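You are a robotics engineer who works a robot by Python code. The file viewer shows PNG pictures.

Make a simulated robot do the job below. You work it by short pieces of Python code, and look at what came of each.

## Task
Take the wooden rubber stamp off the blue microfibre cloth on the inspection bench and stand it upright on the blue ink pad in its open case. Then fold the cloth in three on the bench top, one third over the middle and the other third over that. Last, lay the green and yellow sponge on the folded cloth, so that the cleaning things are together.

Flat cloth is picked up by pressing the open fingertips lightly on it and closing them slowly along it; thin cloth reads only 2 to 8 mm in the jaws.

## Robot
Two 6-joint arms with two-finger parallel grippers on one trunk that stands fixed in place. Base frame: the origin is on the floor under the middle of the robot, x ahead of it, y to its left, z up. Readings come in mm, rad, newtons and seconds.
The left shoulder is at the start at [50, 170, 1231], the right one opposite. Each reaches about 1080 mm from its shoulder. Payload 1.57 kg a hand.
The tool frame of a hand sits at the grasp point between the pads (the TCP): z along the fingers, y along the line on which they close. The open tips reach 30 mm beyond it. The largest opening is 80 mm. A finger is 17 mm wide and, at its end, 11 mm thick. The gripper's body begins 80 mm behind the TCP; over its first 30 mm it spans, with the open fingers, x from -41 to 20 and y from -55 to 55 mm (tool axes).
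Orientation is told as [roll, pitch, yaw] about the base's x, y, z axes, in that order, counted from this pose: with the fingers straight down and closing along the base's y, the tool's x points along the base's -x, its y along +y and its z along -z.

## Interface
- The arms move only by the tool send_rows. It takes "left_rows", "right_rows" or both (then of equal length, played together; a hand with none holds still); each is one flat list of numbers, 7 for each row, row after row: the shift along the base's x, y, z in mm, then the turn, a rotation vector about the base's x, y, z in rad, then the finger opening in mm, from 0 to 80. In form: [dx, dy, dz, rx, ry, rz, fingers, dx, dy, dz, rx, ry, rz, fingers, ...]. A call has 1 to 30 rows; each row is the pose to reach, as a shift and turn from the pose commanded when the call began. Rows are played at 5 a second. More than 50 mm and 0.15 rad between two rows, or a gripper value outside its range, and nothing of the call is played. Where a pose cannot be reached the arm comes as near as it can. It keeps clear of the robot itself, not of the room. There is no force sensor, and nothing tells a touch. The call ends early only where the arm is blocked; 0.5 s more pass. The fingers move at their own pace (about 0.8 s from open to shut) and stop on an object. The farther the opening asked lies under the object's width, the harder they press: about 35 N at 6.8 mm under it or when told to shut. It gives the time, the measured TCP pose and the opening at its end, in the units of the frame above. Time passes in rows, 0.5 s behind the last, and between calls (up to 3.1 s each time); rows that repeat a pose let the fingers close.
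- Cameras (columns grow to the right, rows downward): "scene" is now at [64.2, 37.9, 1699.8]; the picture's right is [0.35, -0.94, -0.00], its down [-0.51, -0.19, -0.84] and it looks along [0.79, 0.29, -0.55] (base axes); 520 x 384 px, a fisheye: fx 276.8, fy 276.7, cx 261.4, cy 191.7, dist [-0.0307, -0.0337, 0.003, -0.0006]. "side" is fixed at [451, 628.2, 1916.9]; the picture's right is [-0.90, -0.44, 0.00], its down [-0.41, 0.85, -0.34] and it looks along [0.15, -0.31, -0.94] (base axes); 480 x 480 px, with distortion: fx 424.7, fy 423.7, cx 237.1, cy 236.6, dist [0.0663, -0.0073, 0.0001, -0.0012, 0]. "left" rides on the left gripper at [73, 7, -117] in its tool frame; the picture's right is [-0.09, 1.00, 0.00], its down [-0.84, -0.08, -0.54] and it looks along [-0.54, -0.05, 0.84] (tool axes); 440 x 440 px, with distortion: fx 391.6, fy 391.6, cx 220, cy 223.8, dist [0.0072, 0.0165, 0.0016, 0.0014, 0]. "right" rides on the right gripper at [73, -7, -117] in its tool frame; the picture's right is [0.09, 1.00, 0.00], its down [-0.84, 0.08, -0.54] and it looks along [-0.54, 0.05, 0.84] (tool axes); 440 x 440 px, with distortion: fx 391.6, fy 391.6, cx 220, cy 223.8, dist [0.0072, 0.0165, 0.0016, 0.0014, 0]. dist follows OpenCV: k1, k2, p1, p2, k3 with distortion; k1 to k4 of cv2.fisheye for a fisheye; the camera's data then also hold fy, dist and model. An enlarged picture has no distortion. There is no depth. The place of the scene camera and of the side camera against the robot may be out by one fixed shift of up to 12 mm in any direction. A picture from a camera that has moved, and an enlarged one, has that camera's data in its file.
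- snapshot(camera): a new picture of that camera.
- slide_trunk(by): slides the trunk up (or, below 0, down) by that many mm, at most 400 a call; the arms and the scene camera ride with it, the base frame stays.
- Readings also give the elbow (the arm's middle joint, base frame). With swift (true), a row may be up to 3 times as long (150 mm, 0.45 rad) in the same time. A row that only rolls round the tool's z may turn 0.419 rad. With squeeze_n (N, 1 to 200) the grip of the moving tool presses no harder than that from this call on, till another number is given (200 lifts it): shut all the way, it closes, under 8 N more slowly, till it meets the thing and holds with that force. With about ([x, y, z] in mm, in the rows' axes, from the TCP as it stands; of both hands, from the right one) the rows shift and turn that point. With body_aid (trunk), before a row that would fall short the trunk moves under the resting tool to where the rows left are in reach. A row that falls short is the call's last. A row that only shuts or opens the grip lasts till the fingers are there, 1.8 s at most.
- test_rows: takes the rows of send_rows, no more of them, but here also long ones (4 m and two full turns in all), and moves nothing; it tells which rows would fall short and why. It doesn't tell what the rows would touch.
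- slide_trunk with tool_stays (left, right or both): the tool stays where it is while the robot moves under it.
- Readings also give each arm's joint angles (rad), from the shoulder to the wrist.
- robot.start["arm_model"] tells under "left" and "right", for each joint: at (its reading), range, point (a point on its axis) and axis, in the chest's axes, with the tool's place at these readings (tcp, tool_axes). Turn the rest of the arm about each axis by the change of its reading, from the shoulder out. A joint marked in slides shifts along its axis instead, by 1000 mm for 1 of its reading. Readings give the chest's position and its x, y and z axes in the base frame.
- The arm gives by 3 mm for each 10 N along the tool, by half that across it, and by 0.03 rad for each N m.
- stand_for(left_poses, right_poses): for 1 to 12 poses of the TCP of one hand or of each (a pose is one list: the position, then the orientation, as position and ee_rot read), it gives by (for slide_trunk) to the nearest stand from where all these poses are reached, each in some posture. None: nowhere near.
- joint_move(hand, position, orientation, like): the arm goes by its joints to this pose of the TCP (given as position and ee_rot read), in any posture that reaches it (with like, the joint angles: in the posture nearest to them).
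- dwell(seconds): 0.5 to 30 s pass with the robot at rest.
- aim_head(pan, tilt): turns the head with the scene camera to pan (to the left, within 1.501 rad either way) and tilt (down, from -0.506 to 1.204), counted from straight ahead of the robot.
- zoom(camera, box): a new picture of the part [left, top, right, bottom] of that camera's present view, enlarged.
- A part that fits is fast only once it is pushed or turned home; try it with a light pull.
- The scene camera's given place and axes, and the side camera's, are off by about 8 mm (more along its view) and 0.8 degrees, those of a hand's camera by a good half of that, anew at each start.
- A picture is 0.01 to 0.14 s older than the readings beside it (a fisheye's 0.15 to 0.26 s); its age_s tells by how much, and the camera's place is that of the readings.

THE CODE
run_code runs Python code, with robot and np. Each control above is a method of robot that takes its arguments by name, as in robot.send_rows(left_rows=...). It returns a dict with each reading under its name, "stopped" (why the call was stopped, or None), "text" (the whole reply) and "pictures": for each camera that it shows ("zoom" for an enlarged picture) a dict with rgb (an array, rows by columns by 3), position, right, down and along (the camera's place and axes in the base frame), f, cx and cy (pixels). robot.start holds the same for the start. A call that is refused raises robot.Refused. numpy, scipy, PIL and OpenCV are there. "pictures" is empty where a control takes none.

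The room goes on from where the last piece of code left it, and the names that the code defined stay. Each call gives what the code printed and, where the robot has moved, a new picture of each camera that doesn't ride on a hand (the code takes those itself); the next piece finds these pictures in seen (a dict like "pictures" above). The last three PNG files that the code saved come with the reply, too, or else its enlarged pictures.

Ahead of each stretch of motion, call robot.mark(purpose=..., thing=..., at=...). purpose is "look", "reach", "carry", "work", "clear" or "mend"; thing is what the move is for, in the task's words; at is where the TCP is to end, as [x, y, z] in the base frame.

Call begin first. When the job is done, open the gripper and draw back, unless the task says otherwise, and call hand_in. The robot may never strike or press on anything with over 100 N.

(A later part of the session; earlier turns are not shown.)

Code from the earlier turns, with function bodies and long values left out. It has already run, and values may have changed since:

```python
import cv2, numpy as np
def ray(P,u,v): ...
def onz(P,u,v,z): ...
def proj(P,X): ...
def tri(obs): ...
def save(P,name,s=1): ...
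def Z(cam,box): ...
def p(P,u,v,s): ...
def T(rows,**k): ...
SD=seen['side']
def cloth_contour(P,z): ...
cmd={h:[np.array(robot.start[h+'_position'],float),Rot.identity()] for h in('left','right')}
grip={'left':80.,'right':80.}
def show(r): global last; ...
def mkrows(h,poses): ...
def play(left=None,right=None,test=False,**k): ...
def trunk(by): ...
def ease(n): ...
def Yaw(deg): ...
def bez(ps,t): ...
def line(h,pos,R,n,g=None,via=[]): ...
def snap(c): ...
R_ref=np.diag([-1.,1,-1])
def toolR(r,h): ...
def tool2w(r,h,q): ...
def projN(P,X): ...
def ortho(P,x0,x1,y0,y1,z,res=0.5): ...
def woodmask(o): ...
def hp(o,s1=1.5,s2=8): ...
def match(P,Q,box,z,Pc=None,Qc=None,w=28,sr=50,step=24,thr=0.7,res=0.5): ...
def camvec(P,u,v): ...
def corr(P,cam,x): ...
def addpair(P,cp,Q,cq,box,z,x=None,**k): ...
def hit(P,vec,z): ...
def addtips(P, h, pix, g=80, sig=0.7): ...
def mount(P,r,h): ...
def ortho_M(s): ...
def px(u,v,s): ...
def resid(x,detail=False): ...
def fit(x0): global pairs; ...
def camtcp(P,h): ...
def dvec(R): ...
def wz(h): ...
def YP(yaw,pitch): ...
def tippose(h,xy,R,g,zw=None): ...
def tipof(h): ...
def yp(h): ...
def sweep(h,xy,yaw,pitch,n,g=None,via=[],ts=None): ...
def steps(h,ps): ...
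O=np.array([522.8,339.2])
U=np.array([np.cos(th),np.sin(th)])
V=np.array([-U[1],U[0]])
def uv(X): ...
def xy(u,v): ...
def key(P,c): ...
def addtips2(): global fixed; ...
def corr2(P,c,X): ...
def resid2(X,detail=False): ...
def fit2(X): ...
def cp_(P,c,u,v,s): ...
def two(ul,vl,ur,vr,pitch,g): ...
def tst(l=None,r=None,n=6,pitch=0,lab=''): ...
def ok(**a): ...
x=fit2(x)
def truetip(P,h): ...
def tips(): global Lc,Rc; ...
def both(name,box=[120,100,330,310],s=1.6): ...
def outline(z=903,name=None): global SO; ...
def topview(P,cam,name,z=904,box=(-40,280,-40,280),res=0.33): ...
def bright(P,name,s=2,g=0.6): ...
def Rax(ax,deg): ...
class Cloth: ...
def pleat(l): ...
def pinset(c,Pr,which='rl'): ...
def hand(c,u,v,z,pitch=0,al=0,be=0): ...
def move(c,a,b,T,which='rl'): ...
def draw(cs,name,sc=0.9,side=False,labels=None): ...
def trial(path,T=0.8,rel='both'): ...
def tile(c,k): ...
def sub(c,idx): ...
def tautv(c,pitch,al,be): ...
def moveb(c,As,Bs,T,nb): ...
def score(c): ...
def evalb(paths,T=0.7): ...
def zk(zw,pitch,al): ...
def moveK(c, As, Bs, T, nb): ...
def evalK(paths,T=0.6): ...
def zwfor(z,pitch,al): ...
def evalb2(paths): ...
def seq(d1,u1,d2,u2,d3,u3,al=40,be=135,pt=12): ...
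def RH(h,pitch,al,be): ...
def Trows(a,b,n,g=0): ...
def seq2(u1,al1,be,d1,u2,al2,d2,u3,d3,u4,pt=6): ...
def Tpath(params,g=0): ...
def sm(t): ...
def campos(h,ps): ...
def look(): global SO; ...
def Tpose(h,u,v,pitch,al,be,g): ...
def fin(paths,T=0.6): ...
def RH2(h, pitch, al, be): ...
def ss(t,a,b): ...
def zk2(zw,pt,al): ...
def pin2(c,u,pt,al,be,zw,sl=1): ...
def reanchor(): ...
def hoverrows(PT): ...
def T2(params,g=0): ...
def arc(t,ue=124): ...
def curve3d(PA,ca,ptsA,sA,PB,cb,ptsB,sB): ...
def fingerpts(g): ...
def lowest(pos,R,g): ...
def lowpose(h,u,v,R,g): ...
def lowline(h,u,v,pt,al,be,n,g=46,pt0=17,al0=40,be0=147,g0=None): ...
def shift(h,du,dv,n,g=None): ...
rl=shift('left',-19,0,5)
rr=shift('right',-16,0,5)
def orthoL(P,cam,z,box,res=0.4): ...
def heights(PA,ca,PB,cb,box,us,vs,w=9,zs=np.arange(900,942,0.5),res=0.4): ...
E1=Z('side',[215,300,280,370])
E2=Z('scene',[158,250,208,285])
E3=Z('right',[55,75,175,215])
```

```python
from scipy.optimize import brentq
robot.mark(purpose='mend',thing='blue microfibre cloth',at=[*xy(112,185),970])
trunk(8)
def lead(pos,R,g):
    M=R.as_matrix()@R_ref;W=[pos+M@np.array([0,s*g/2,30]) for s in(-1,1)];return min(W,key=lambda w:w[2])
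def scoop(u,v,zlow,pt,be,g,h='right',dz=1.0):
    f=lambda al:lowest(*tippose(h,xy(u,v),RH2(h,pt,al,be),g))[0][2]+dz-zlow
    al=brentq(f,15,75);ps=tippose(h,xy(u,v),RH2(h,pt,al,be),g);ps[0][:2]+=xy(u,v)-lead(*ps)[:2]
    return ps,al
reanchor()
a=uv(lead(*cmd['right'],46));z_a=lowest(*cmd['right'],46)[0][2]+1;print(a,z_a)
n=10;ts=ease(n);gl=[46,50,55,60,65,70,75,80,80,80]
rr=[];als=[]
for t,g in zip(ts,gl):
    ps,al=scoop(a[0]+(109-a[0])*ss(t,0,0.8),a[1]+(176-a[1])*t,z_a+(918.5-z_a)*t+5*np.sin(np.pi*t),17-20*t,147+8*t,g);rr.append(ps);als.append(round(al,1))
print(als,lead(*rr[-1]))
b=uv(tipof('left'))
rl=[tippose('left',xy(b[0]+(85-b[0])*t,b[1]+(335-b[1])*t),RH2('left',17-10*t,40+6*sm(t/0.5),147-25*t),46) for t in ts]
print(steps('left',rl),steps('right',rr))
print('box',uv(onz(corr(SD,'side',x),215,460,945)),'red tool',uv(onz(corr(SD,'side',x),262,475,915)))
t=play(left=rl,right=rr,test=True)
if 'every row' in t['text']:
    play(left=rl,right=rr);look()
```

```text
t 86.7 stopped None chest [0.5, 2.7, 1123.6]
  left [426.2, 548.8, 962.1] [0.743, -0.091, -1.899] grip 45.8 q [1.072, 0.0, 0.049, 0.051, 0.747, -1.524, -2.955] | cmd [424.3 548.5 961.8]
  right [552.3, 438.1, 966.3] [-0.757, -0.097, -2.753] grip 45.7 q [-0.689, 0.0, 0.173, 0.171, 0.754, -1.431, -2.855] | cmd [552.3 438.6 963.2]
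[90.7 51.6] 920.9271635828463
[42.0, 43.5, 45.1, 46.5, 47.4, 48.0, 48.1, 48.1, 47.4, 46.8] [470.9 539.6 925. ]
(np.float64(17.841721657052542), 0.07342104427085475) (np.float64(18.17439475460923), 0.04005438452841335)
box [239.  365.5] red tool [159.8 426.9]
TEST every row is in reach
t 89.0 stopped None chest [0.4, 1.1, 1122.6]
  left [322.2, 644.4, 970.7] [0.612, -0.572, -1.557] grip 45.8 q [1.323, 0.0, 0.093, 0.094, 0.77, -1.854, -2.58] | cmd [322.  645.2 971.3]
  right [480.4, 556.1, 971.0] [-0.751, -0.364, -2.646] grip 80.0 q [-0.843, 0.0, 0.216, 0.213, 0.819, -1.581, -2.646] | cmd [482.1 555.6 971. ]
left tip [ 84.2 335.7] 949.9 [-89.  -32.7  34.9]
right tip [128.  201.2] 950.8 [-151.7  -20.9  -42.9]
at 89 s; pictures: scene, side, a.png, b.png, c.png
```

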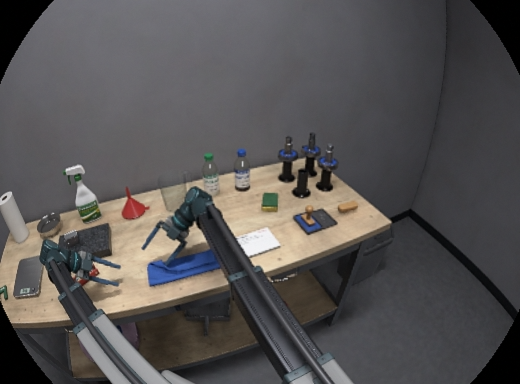

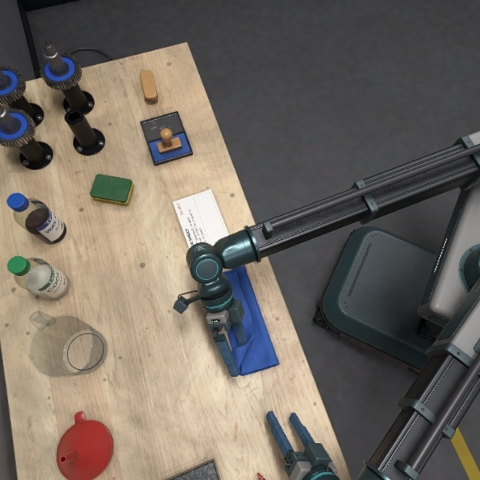

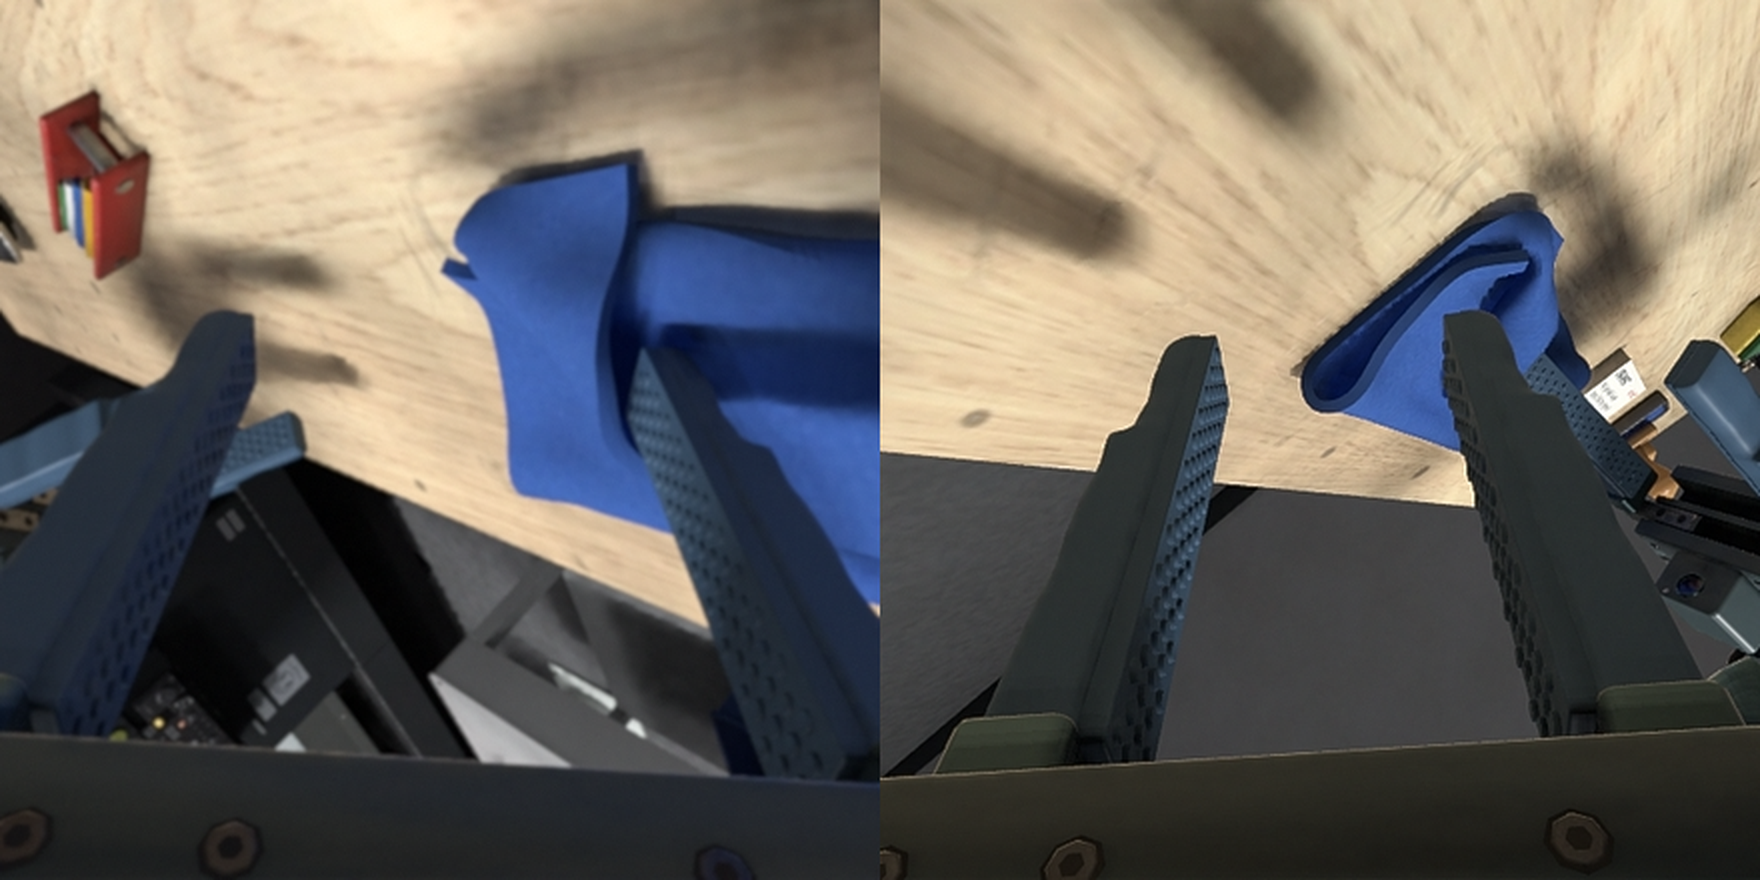

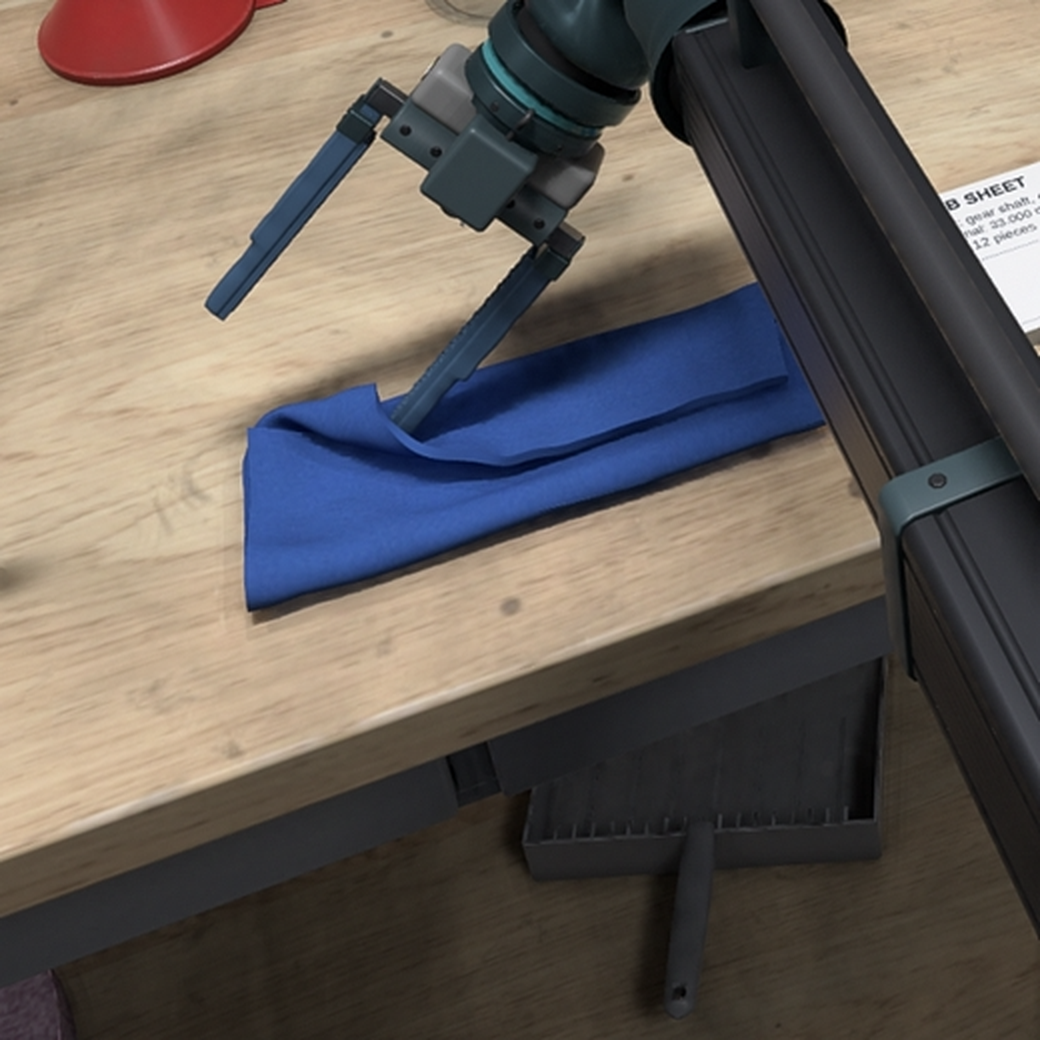

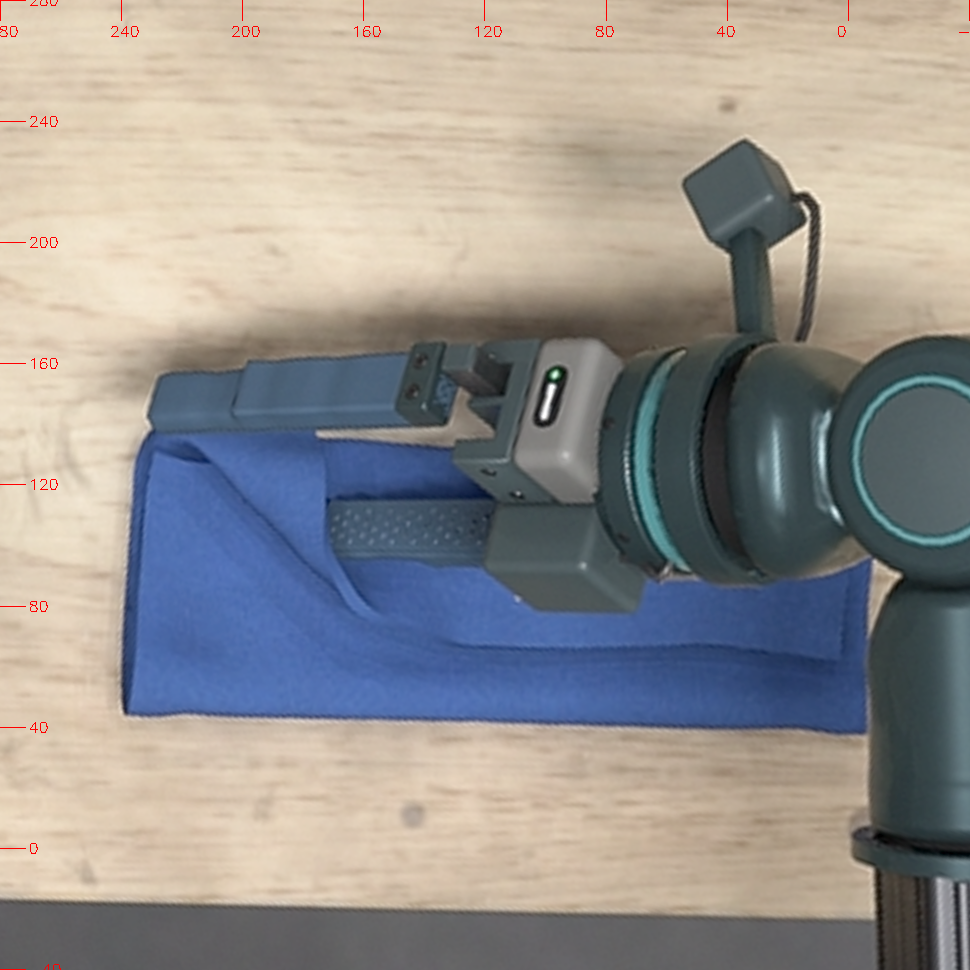

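```python
print(cmd, grip)
look()
```

```text
{'left': [array([322. , 645.2, 971.3]), Rotation.from_matrix(array([[ 0. ,  0.8, -0.6],
                            [-0.8,  0.3,  0.4],
                            [ 0.5,  0.5,  0.7]]))], 'right': [array([482.1, 555.6, 971. ]), Rotation.from_matrix(array([[-0.8,  0.1,  0.6],
                            [-0.4, -0.8, -0.5],
                            [ 0.4, -0.6,  0.7]]))]} {'left': 46, 'right': 80}
left tip [ 84.2 335.7] 949.9 [-89.  -32.7  34.9]
right tip [128.  201.2] 950.8 [-151.7  -20.9  -42.9]
at 89 s; pictures: a.png, b.png, c.png
```

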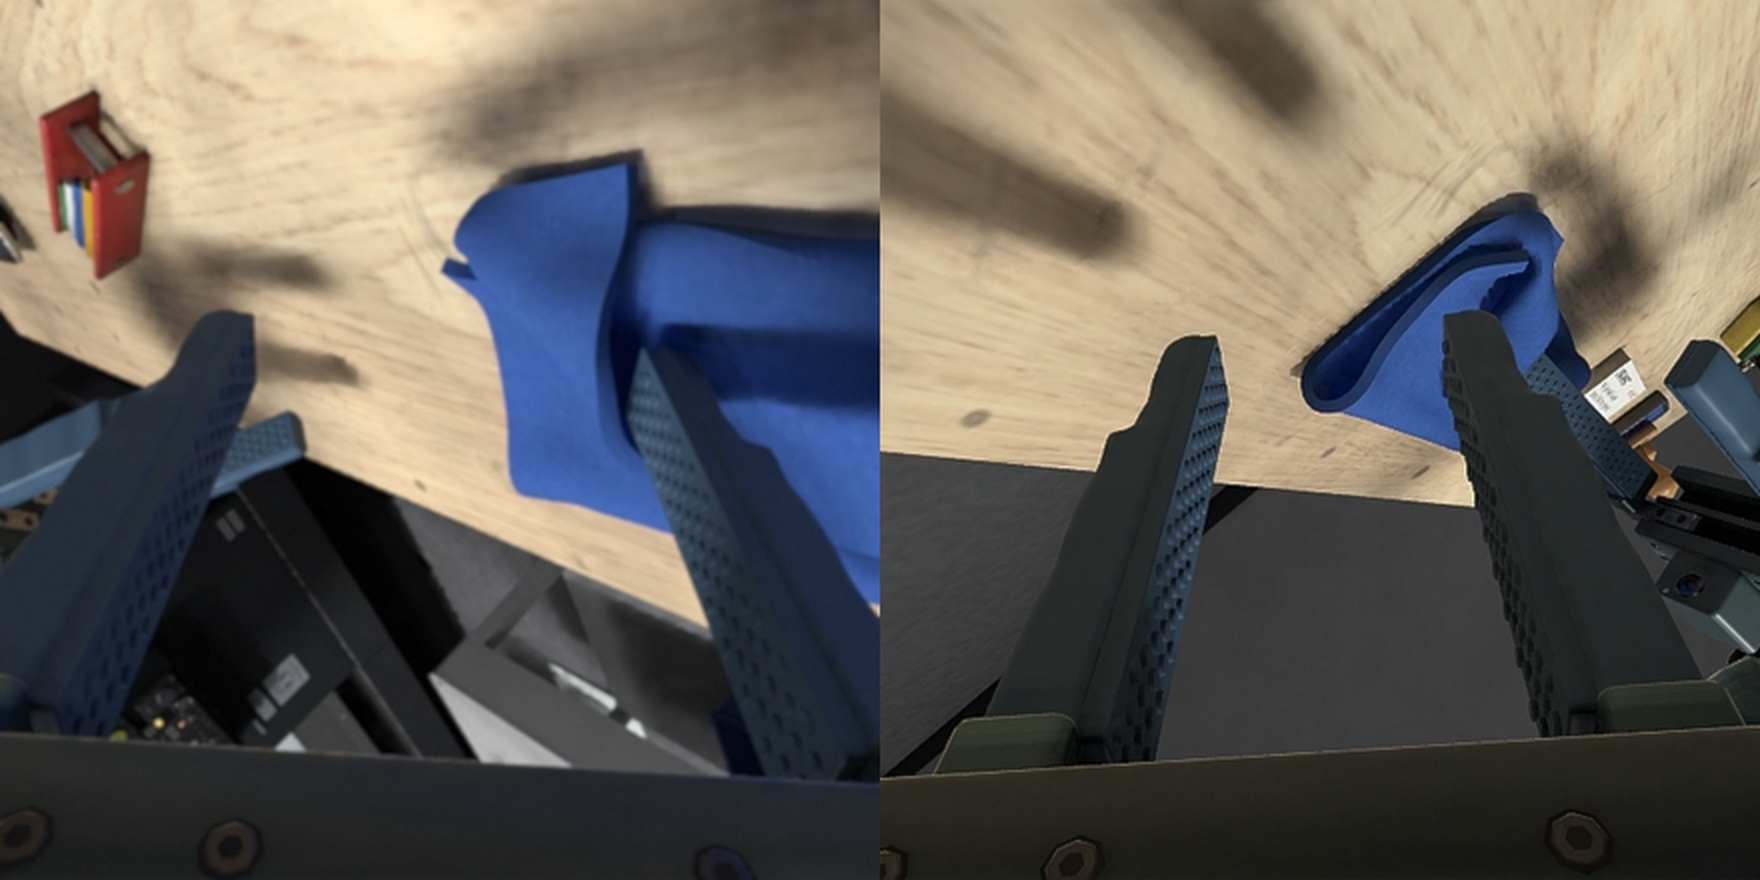

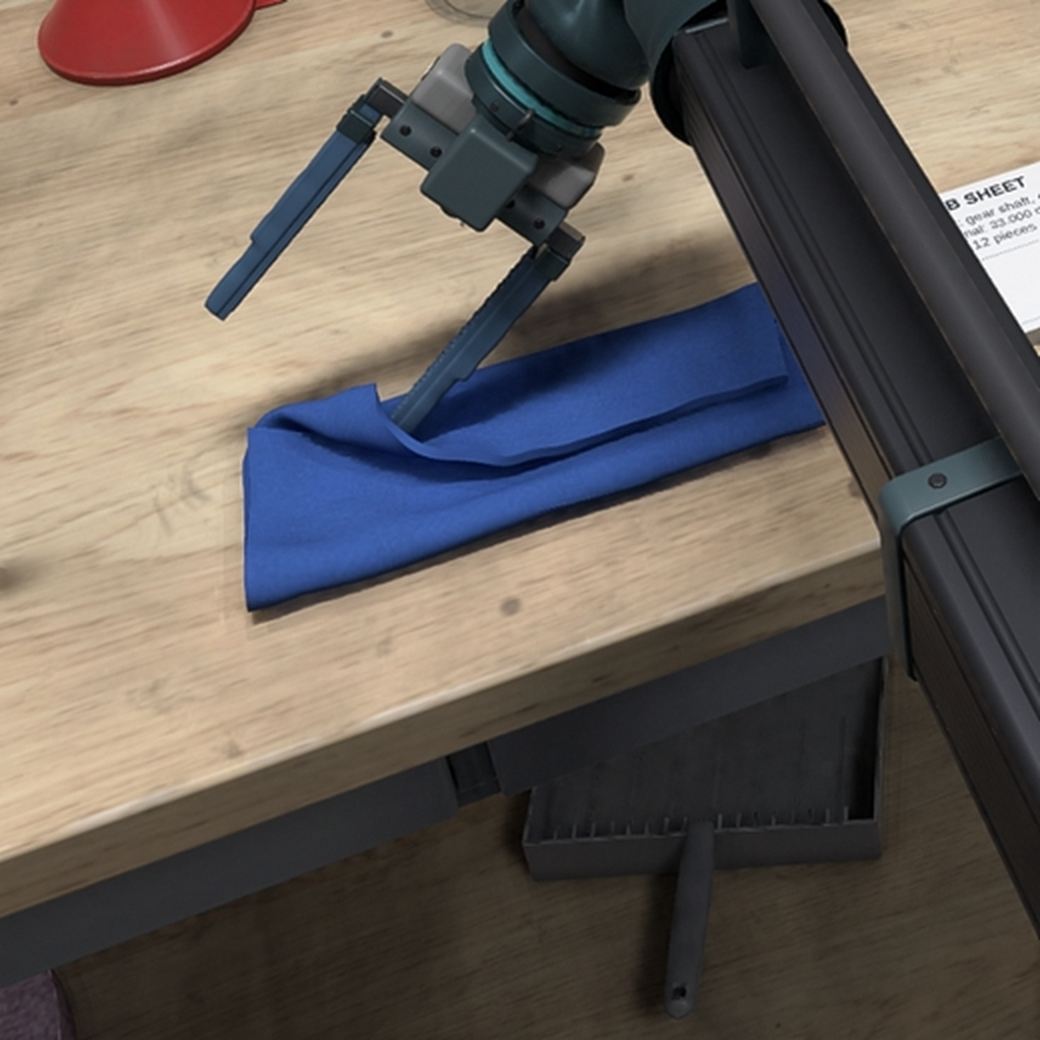

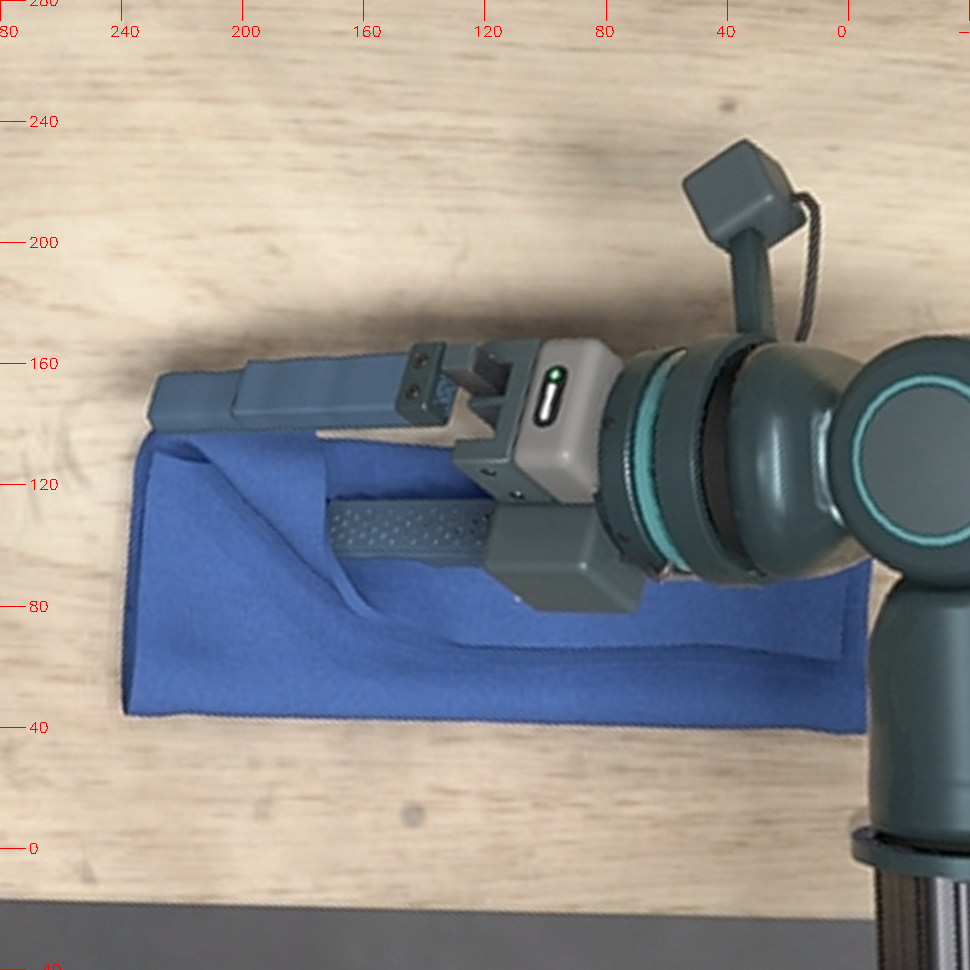

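```python
reanchor()
l0=lead(cmd['right'][0],cmd['right'][1],80);print(uv(l0),l0[2],lowest(cmd['right'][0],cmd['right'][1],80)[0])
way=[(108,178.5,919.5),(111,181.5,921),(115,183.5,924),(118,185,928),(120,187,932),(120,190,936)]
ps=[]
for u_,v_,z_ in way:
    q,al=scoop(u_,v_,z_,-3,155,80);ps.append(q);print(q[0],round(al,1),lead(*q)[2])
print(steps('right',ps))
play(right=ps,test=True)
```

```text
[109. 177.] 925.027129631105 [479.1 535.6 917.5]
[479.8 556.4 972.1] 47.2 926.0921335593221
[480.1 560.3 973.7] 47.7 927.6879063980733
[482. 564. 977.] 48.9 930.8735111253733
[483.9 566.4 981.2] 50.3 935.1095151439416
[484.7 568.4 985.4] 51.7 939.3335061555806
[483.3 569.7 989.6] 53.1 943.5464993953873
(np.float64(5.247667631738288), 0.02542308103392415)
TEST every row is in reach
at 89 s; pictures: scene, side
```

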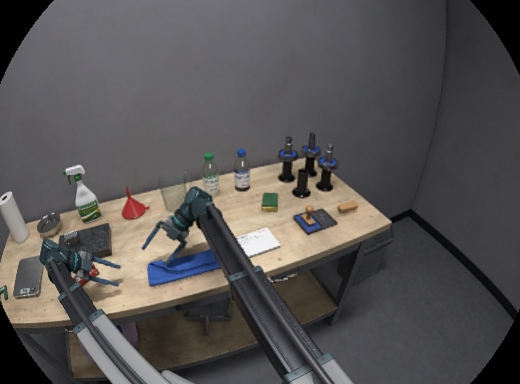

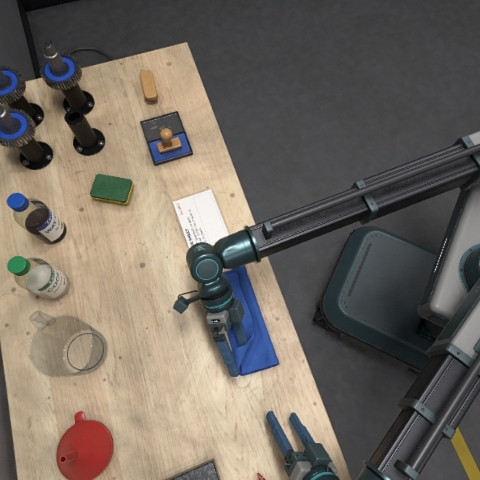

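```python
way=[(111,181,919.5),(114,184.5,921.5),(118,187,924.5),(121,188.5,928.5),(122,190.5,933),(120,195,937.5)]
ps=[scoop(u_,v_,z_,-3,155,80)[0] for u_,v_,z_ in way]
print(steps('right',ps))
robot.mark(purpose='mend',thing='turned-over corner of the blue microfibre cloth',at=[float(a) for a in ps[-1][0]])
play(right=ps)
look()
```

```text
(np.float64(6.037417461558665), 0.02758872702761878)
t 90.6 stopped None chest [0.5, 2.2, 1123.7]
  left [322.7, 644.1, 971.2] [0.608, -0.571, -1.556] grip 45.8 q [1.321, 0.0, 0.093, 0.094, 0.766, -1.85, -2.581] | cmd [321.6 644.7 971.3]
  right [479.9, 572.8, 992.0] [-0.869, -0.395, -2.609] grip 80.0 q [-0.838, 0.0, 0.22, 0.218, 0.934, -1.578, -2.648] | cmd [480.  572.8 991.2]
left tip [ 85.2 333.8] 951.6 [-89.1 -32.5  34.8]
right tip [138.5 216.2] 972.8 [-149.6  -22.8  -49.7]
at 91 s; pictures: scene, side, a.png, b.png, c.png
```

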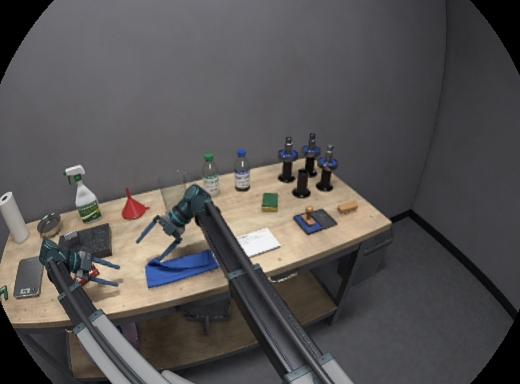

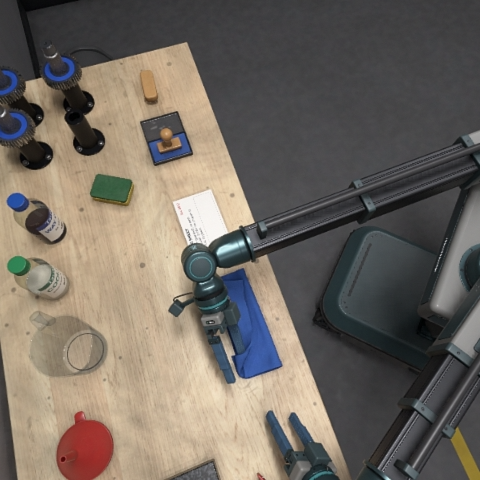

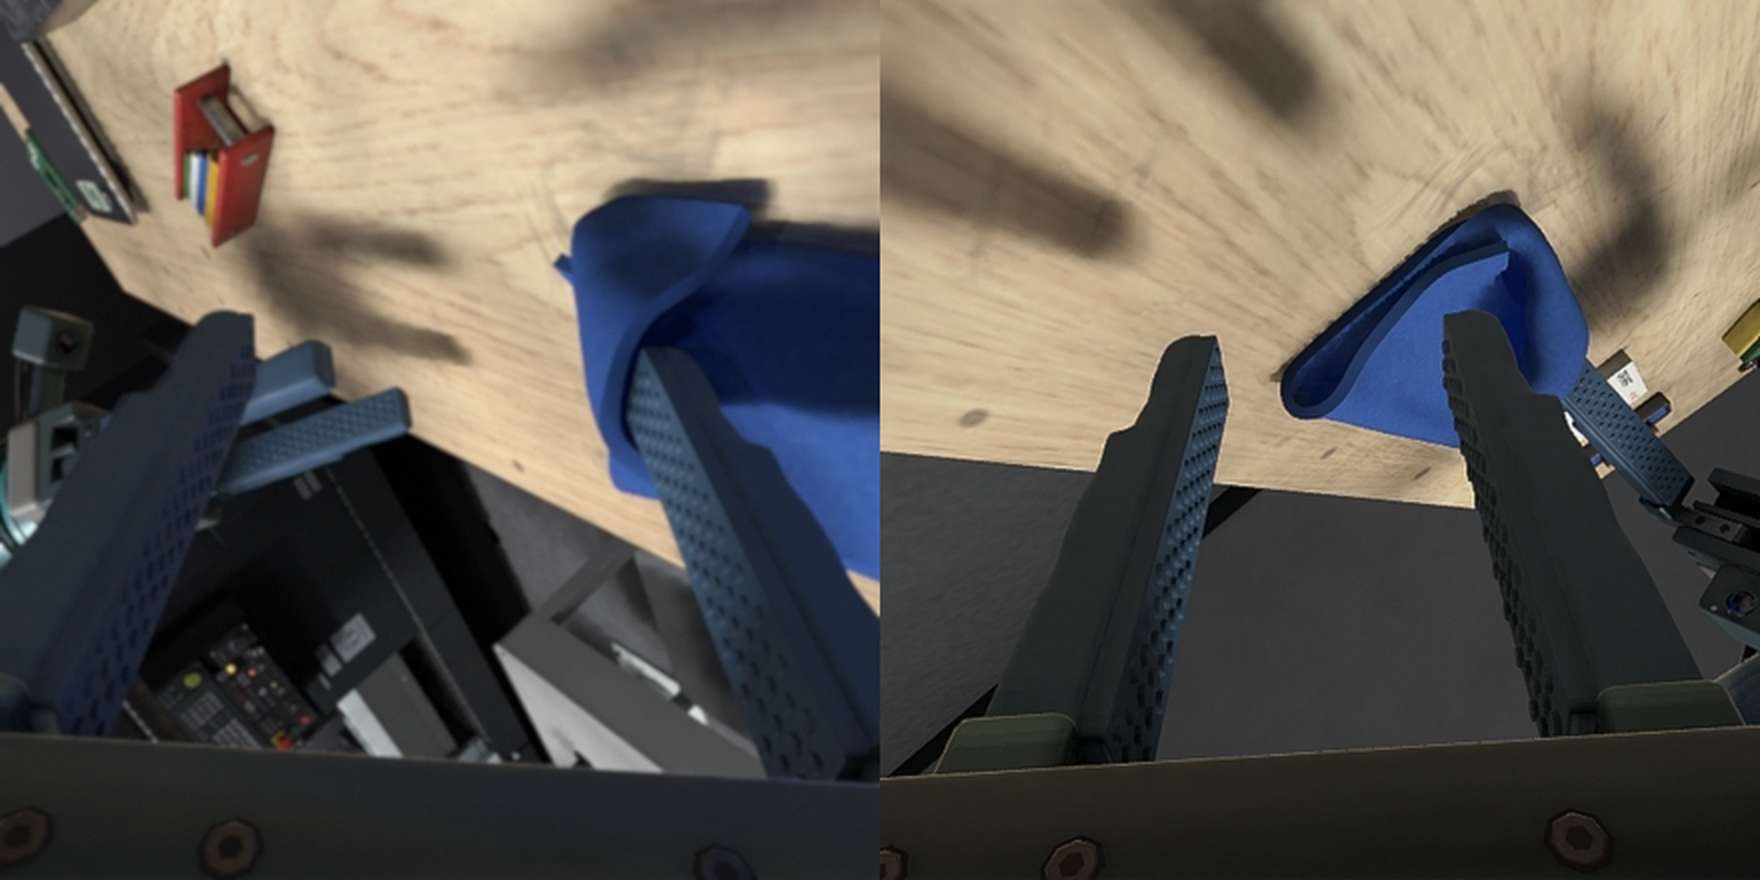

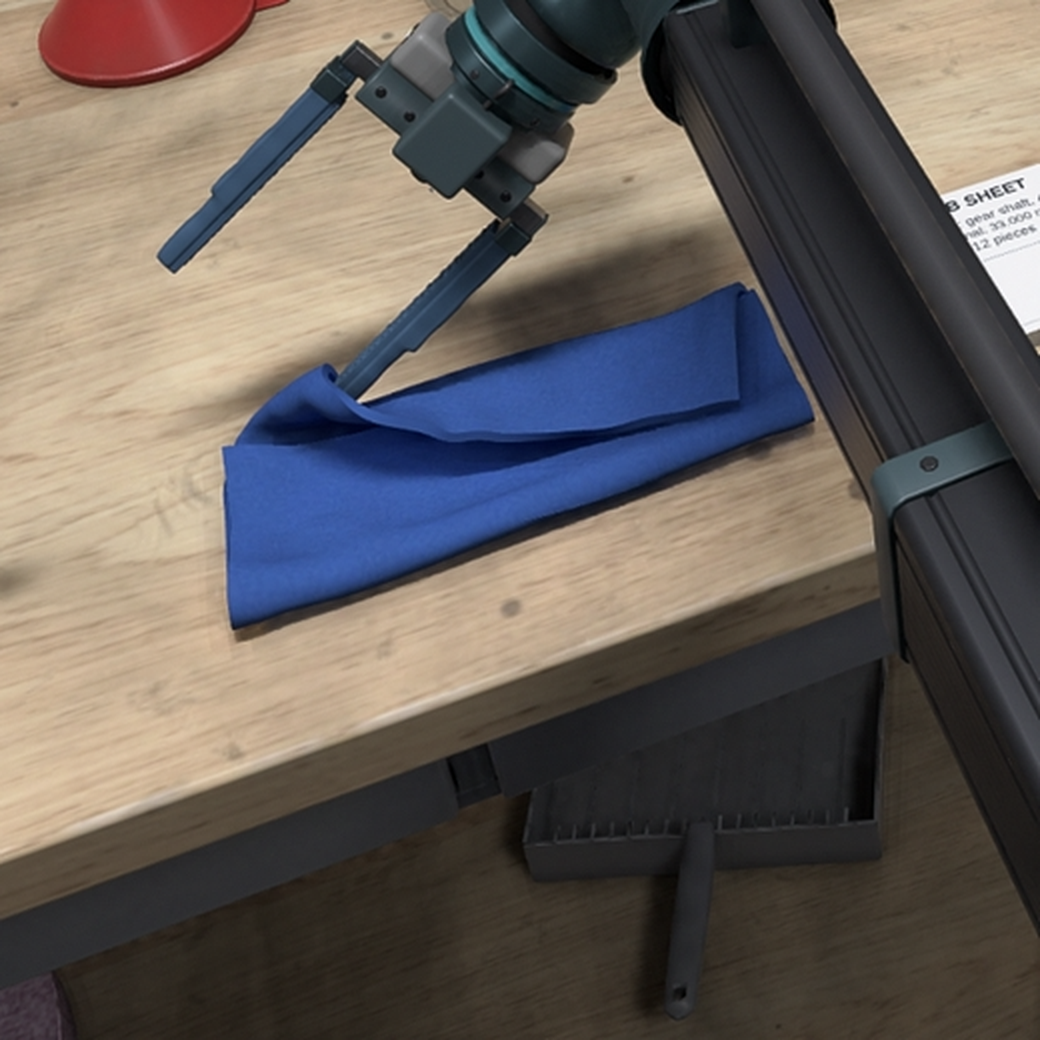

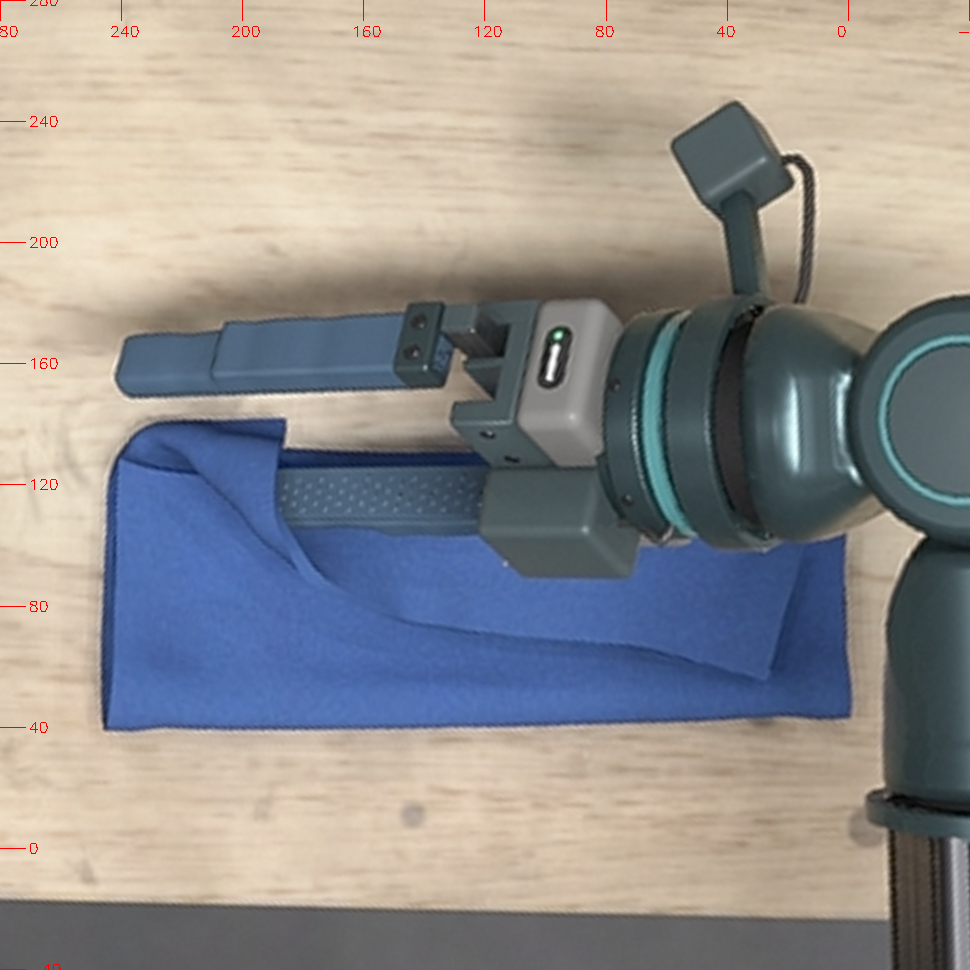

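```python
way=[(114,195,939),(106,195,940),(98,195.5,940),(90,196,939.5),(83,197,938.5)]
ps=[scoop(u_,v_,z_,-3,155,80)[0] for u_,v_,z_ in way]
print(steps('right',ps))
t=play(right=ps,test=True)
if 'every row' in t['text']:
    robot.mark(purpose='mend',thing='turned-over corner of the blue microfibre cloth',at=[float(a) for a in ps[-1][0]])
    play(right=ps)
    look()
```

```text
(np.float64(8.071735817405116), 0.008741708314880556)
TEST every row is in reach
t 92.0 stopped None chest [0.4, 2.2, 1123.7]
  left [322.6, 644.1, 971.2] [0.608, -0.571, -1.556] grip 45.8 q [1.321, 0.0, 0.093, 0.094, 0.766, -1.85, -2.581] | cmd [321.6 644.7 971.3]
  right [452.7, 547.1, 993.6] [-0.875, -0.401, -2.603] grip 80.0 q [-0.841, 0.0, 0.202, 0.201, 0.941, -1.58, -2.646] | cmd [453.2 547.3 992.2]
left tip [ 85.2 333.8] 951.6 [-89.1 -32.5  34.8]
right tip [100.9 217.2] 975.2 [-149.1  -22.9  -50.1]
at 92 s; pictures: scene, side, a.png, b.png, c.png
```

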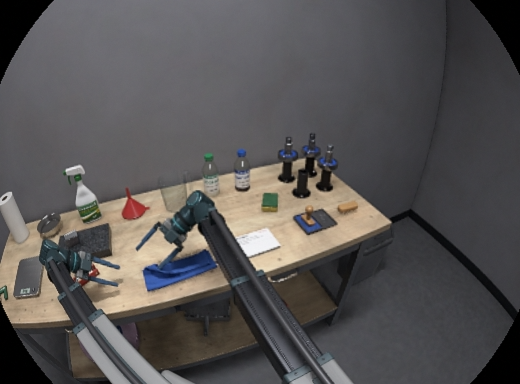

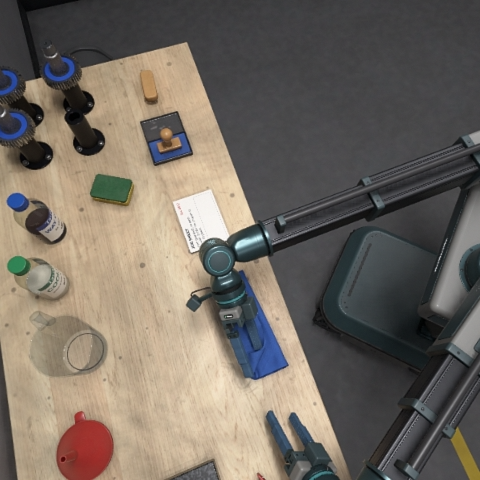

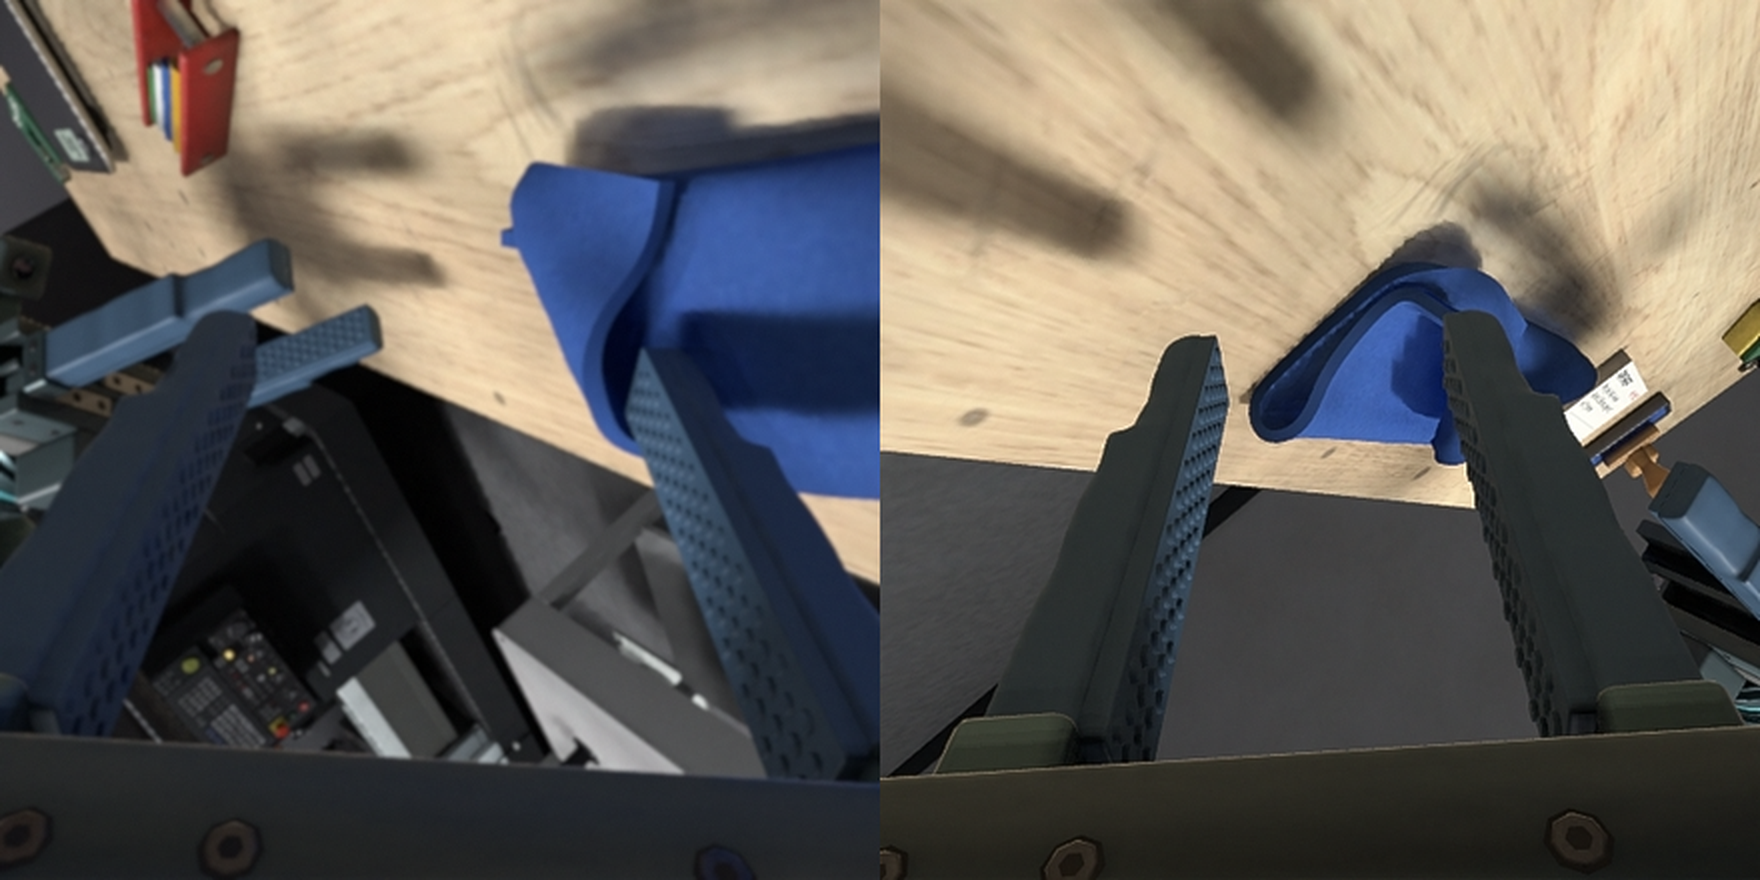

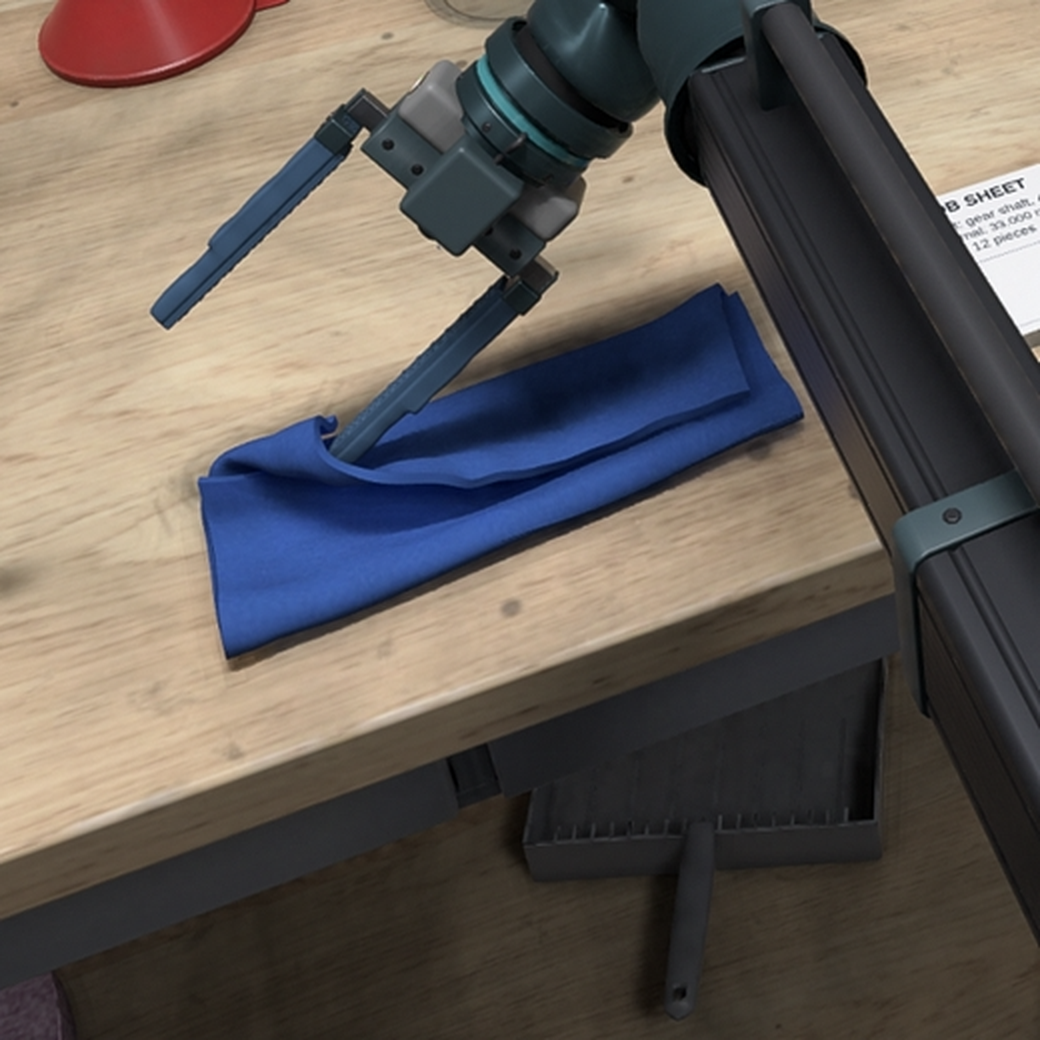

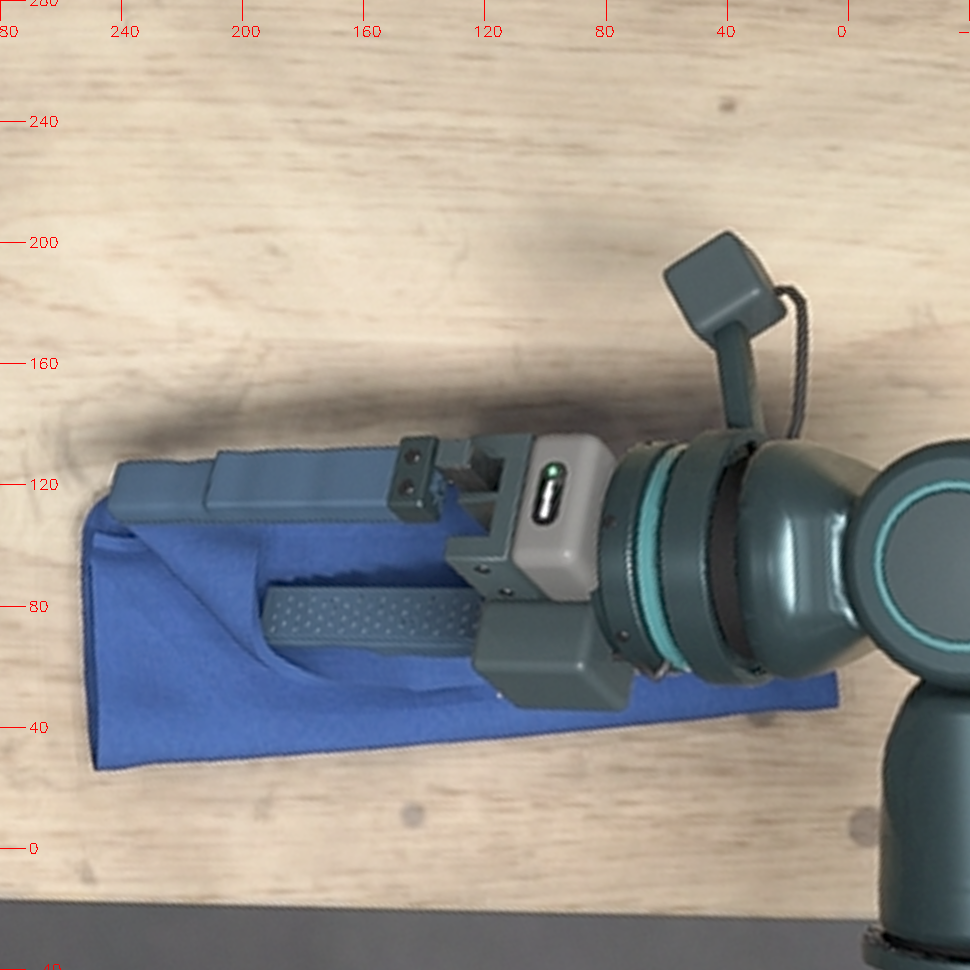

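```python
A=Z('right',[220,50,400,230]);save(A,'a.png',1)
B=Z('left',[170,90,370,290]);save(B,'b.png',1)
C=Z('scene',[135,245,195,300]);save(C,'c.png',1)
print(A['rgb'].shape,B['rgb'].shape,C['rgb'].shape)
```

```text
(440, 440, 3) (440, 440, 3) (520, 520, 3)
at 92 s; pictures: a.png, b.png, c.png
```

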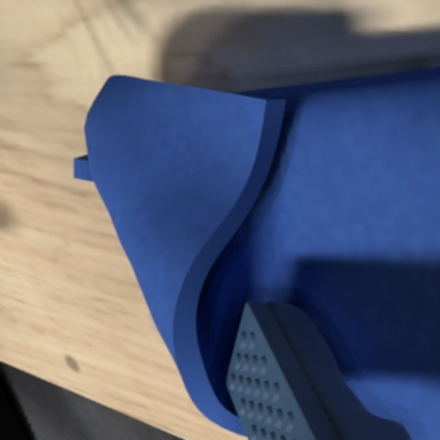

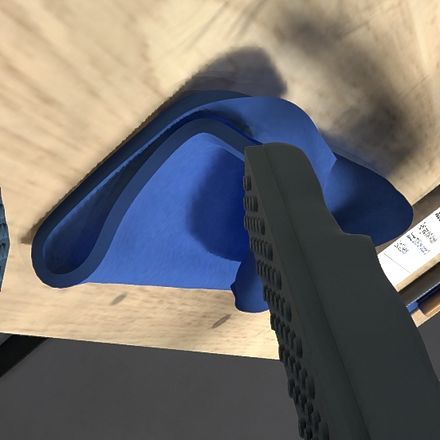

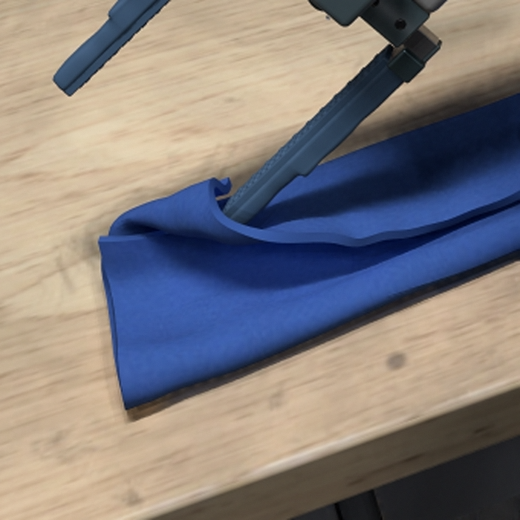

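```python
save(A,'a.png',2);save(B,'b.png',2)
C=Z('scene',[142,256,172,286]);save(C,'c.png',2)
S=Z('side',[215,330,295,410])
def U3(X): return np.r_[uv(X),X[2]].round(1)
X,e=tri([cp_(A,'right',275,99,1),cp_(B,'left',335,165,1)]);print('corner',U3(X),e)
X,e=tri([cp_(A,'right',74,168,1),cp_(B,'left',205,126,1)]);print('first flap bulge',U3(X),e)
print(U3(Lc['position']),U3(Rc['position']))
```

```text
corner [118.2 190.5 929.8] [1.3616488789247951, 1.3616488789246801]
first flap bulge [ 97.8 263.4 920.6] [0.7986796950943493, 0.7986796950942734]
[ 121.8  479.7 1017.5] [ 174.4   84.6 1038.6]
at 92 s; pictures: a.png, b.png, c.png
```

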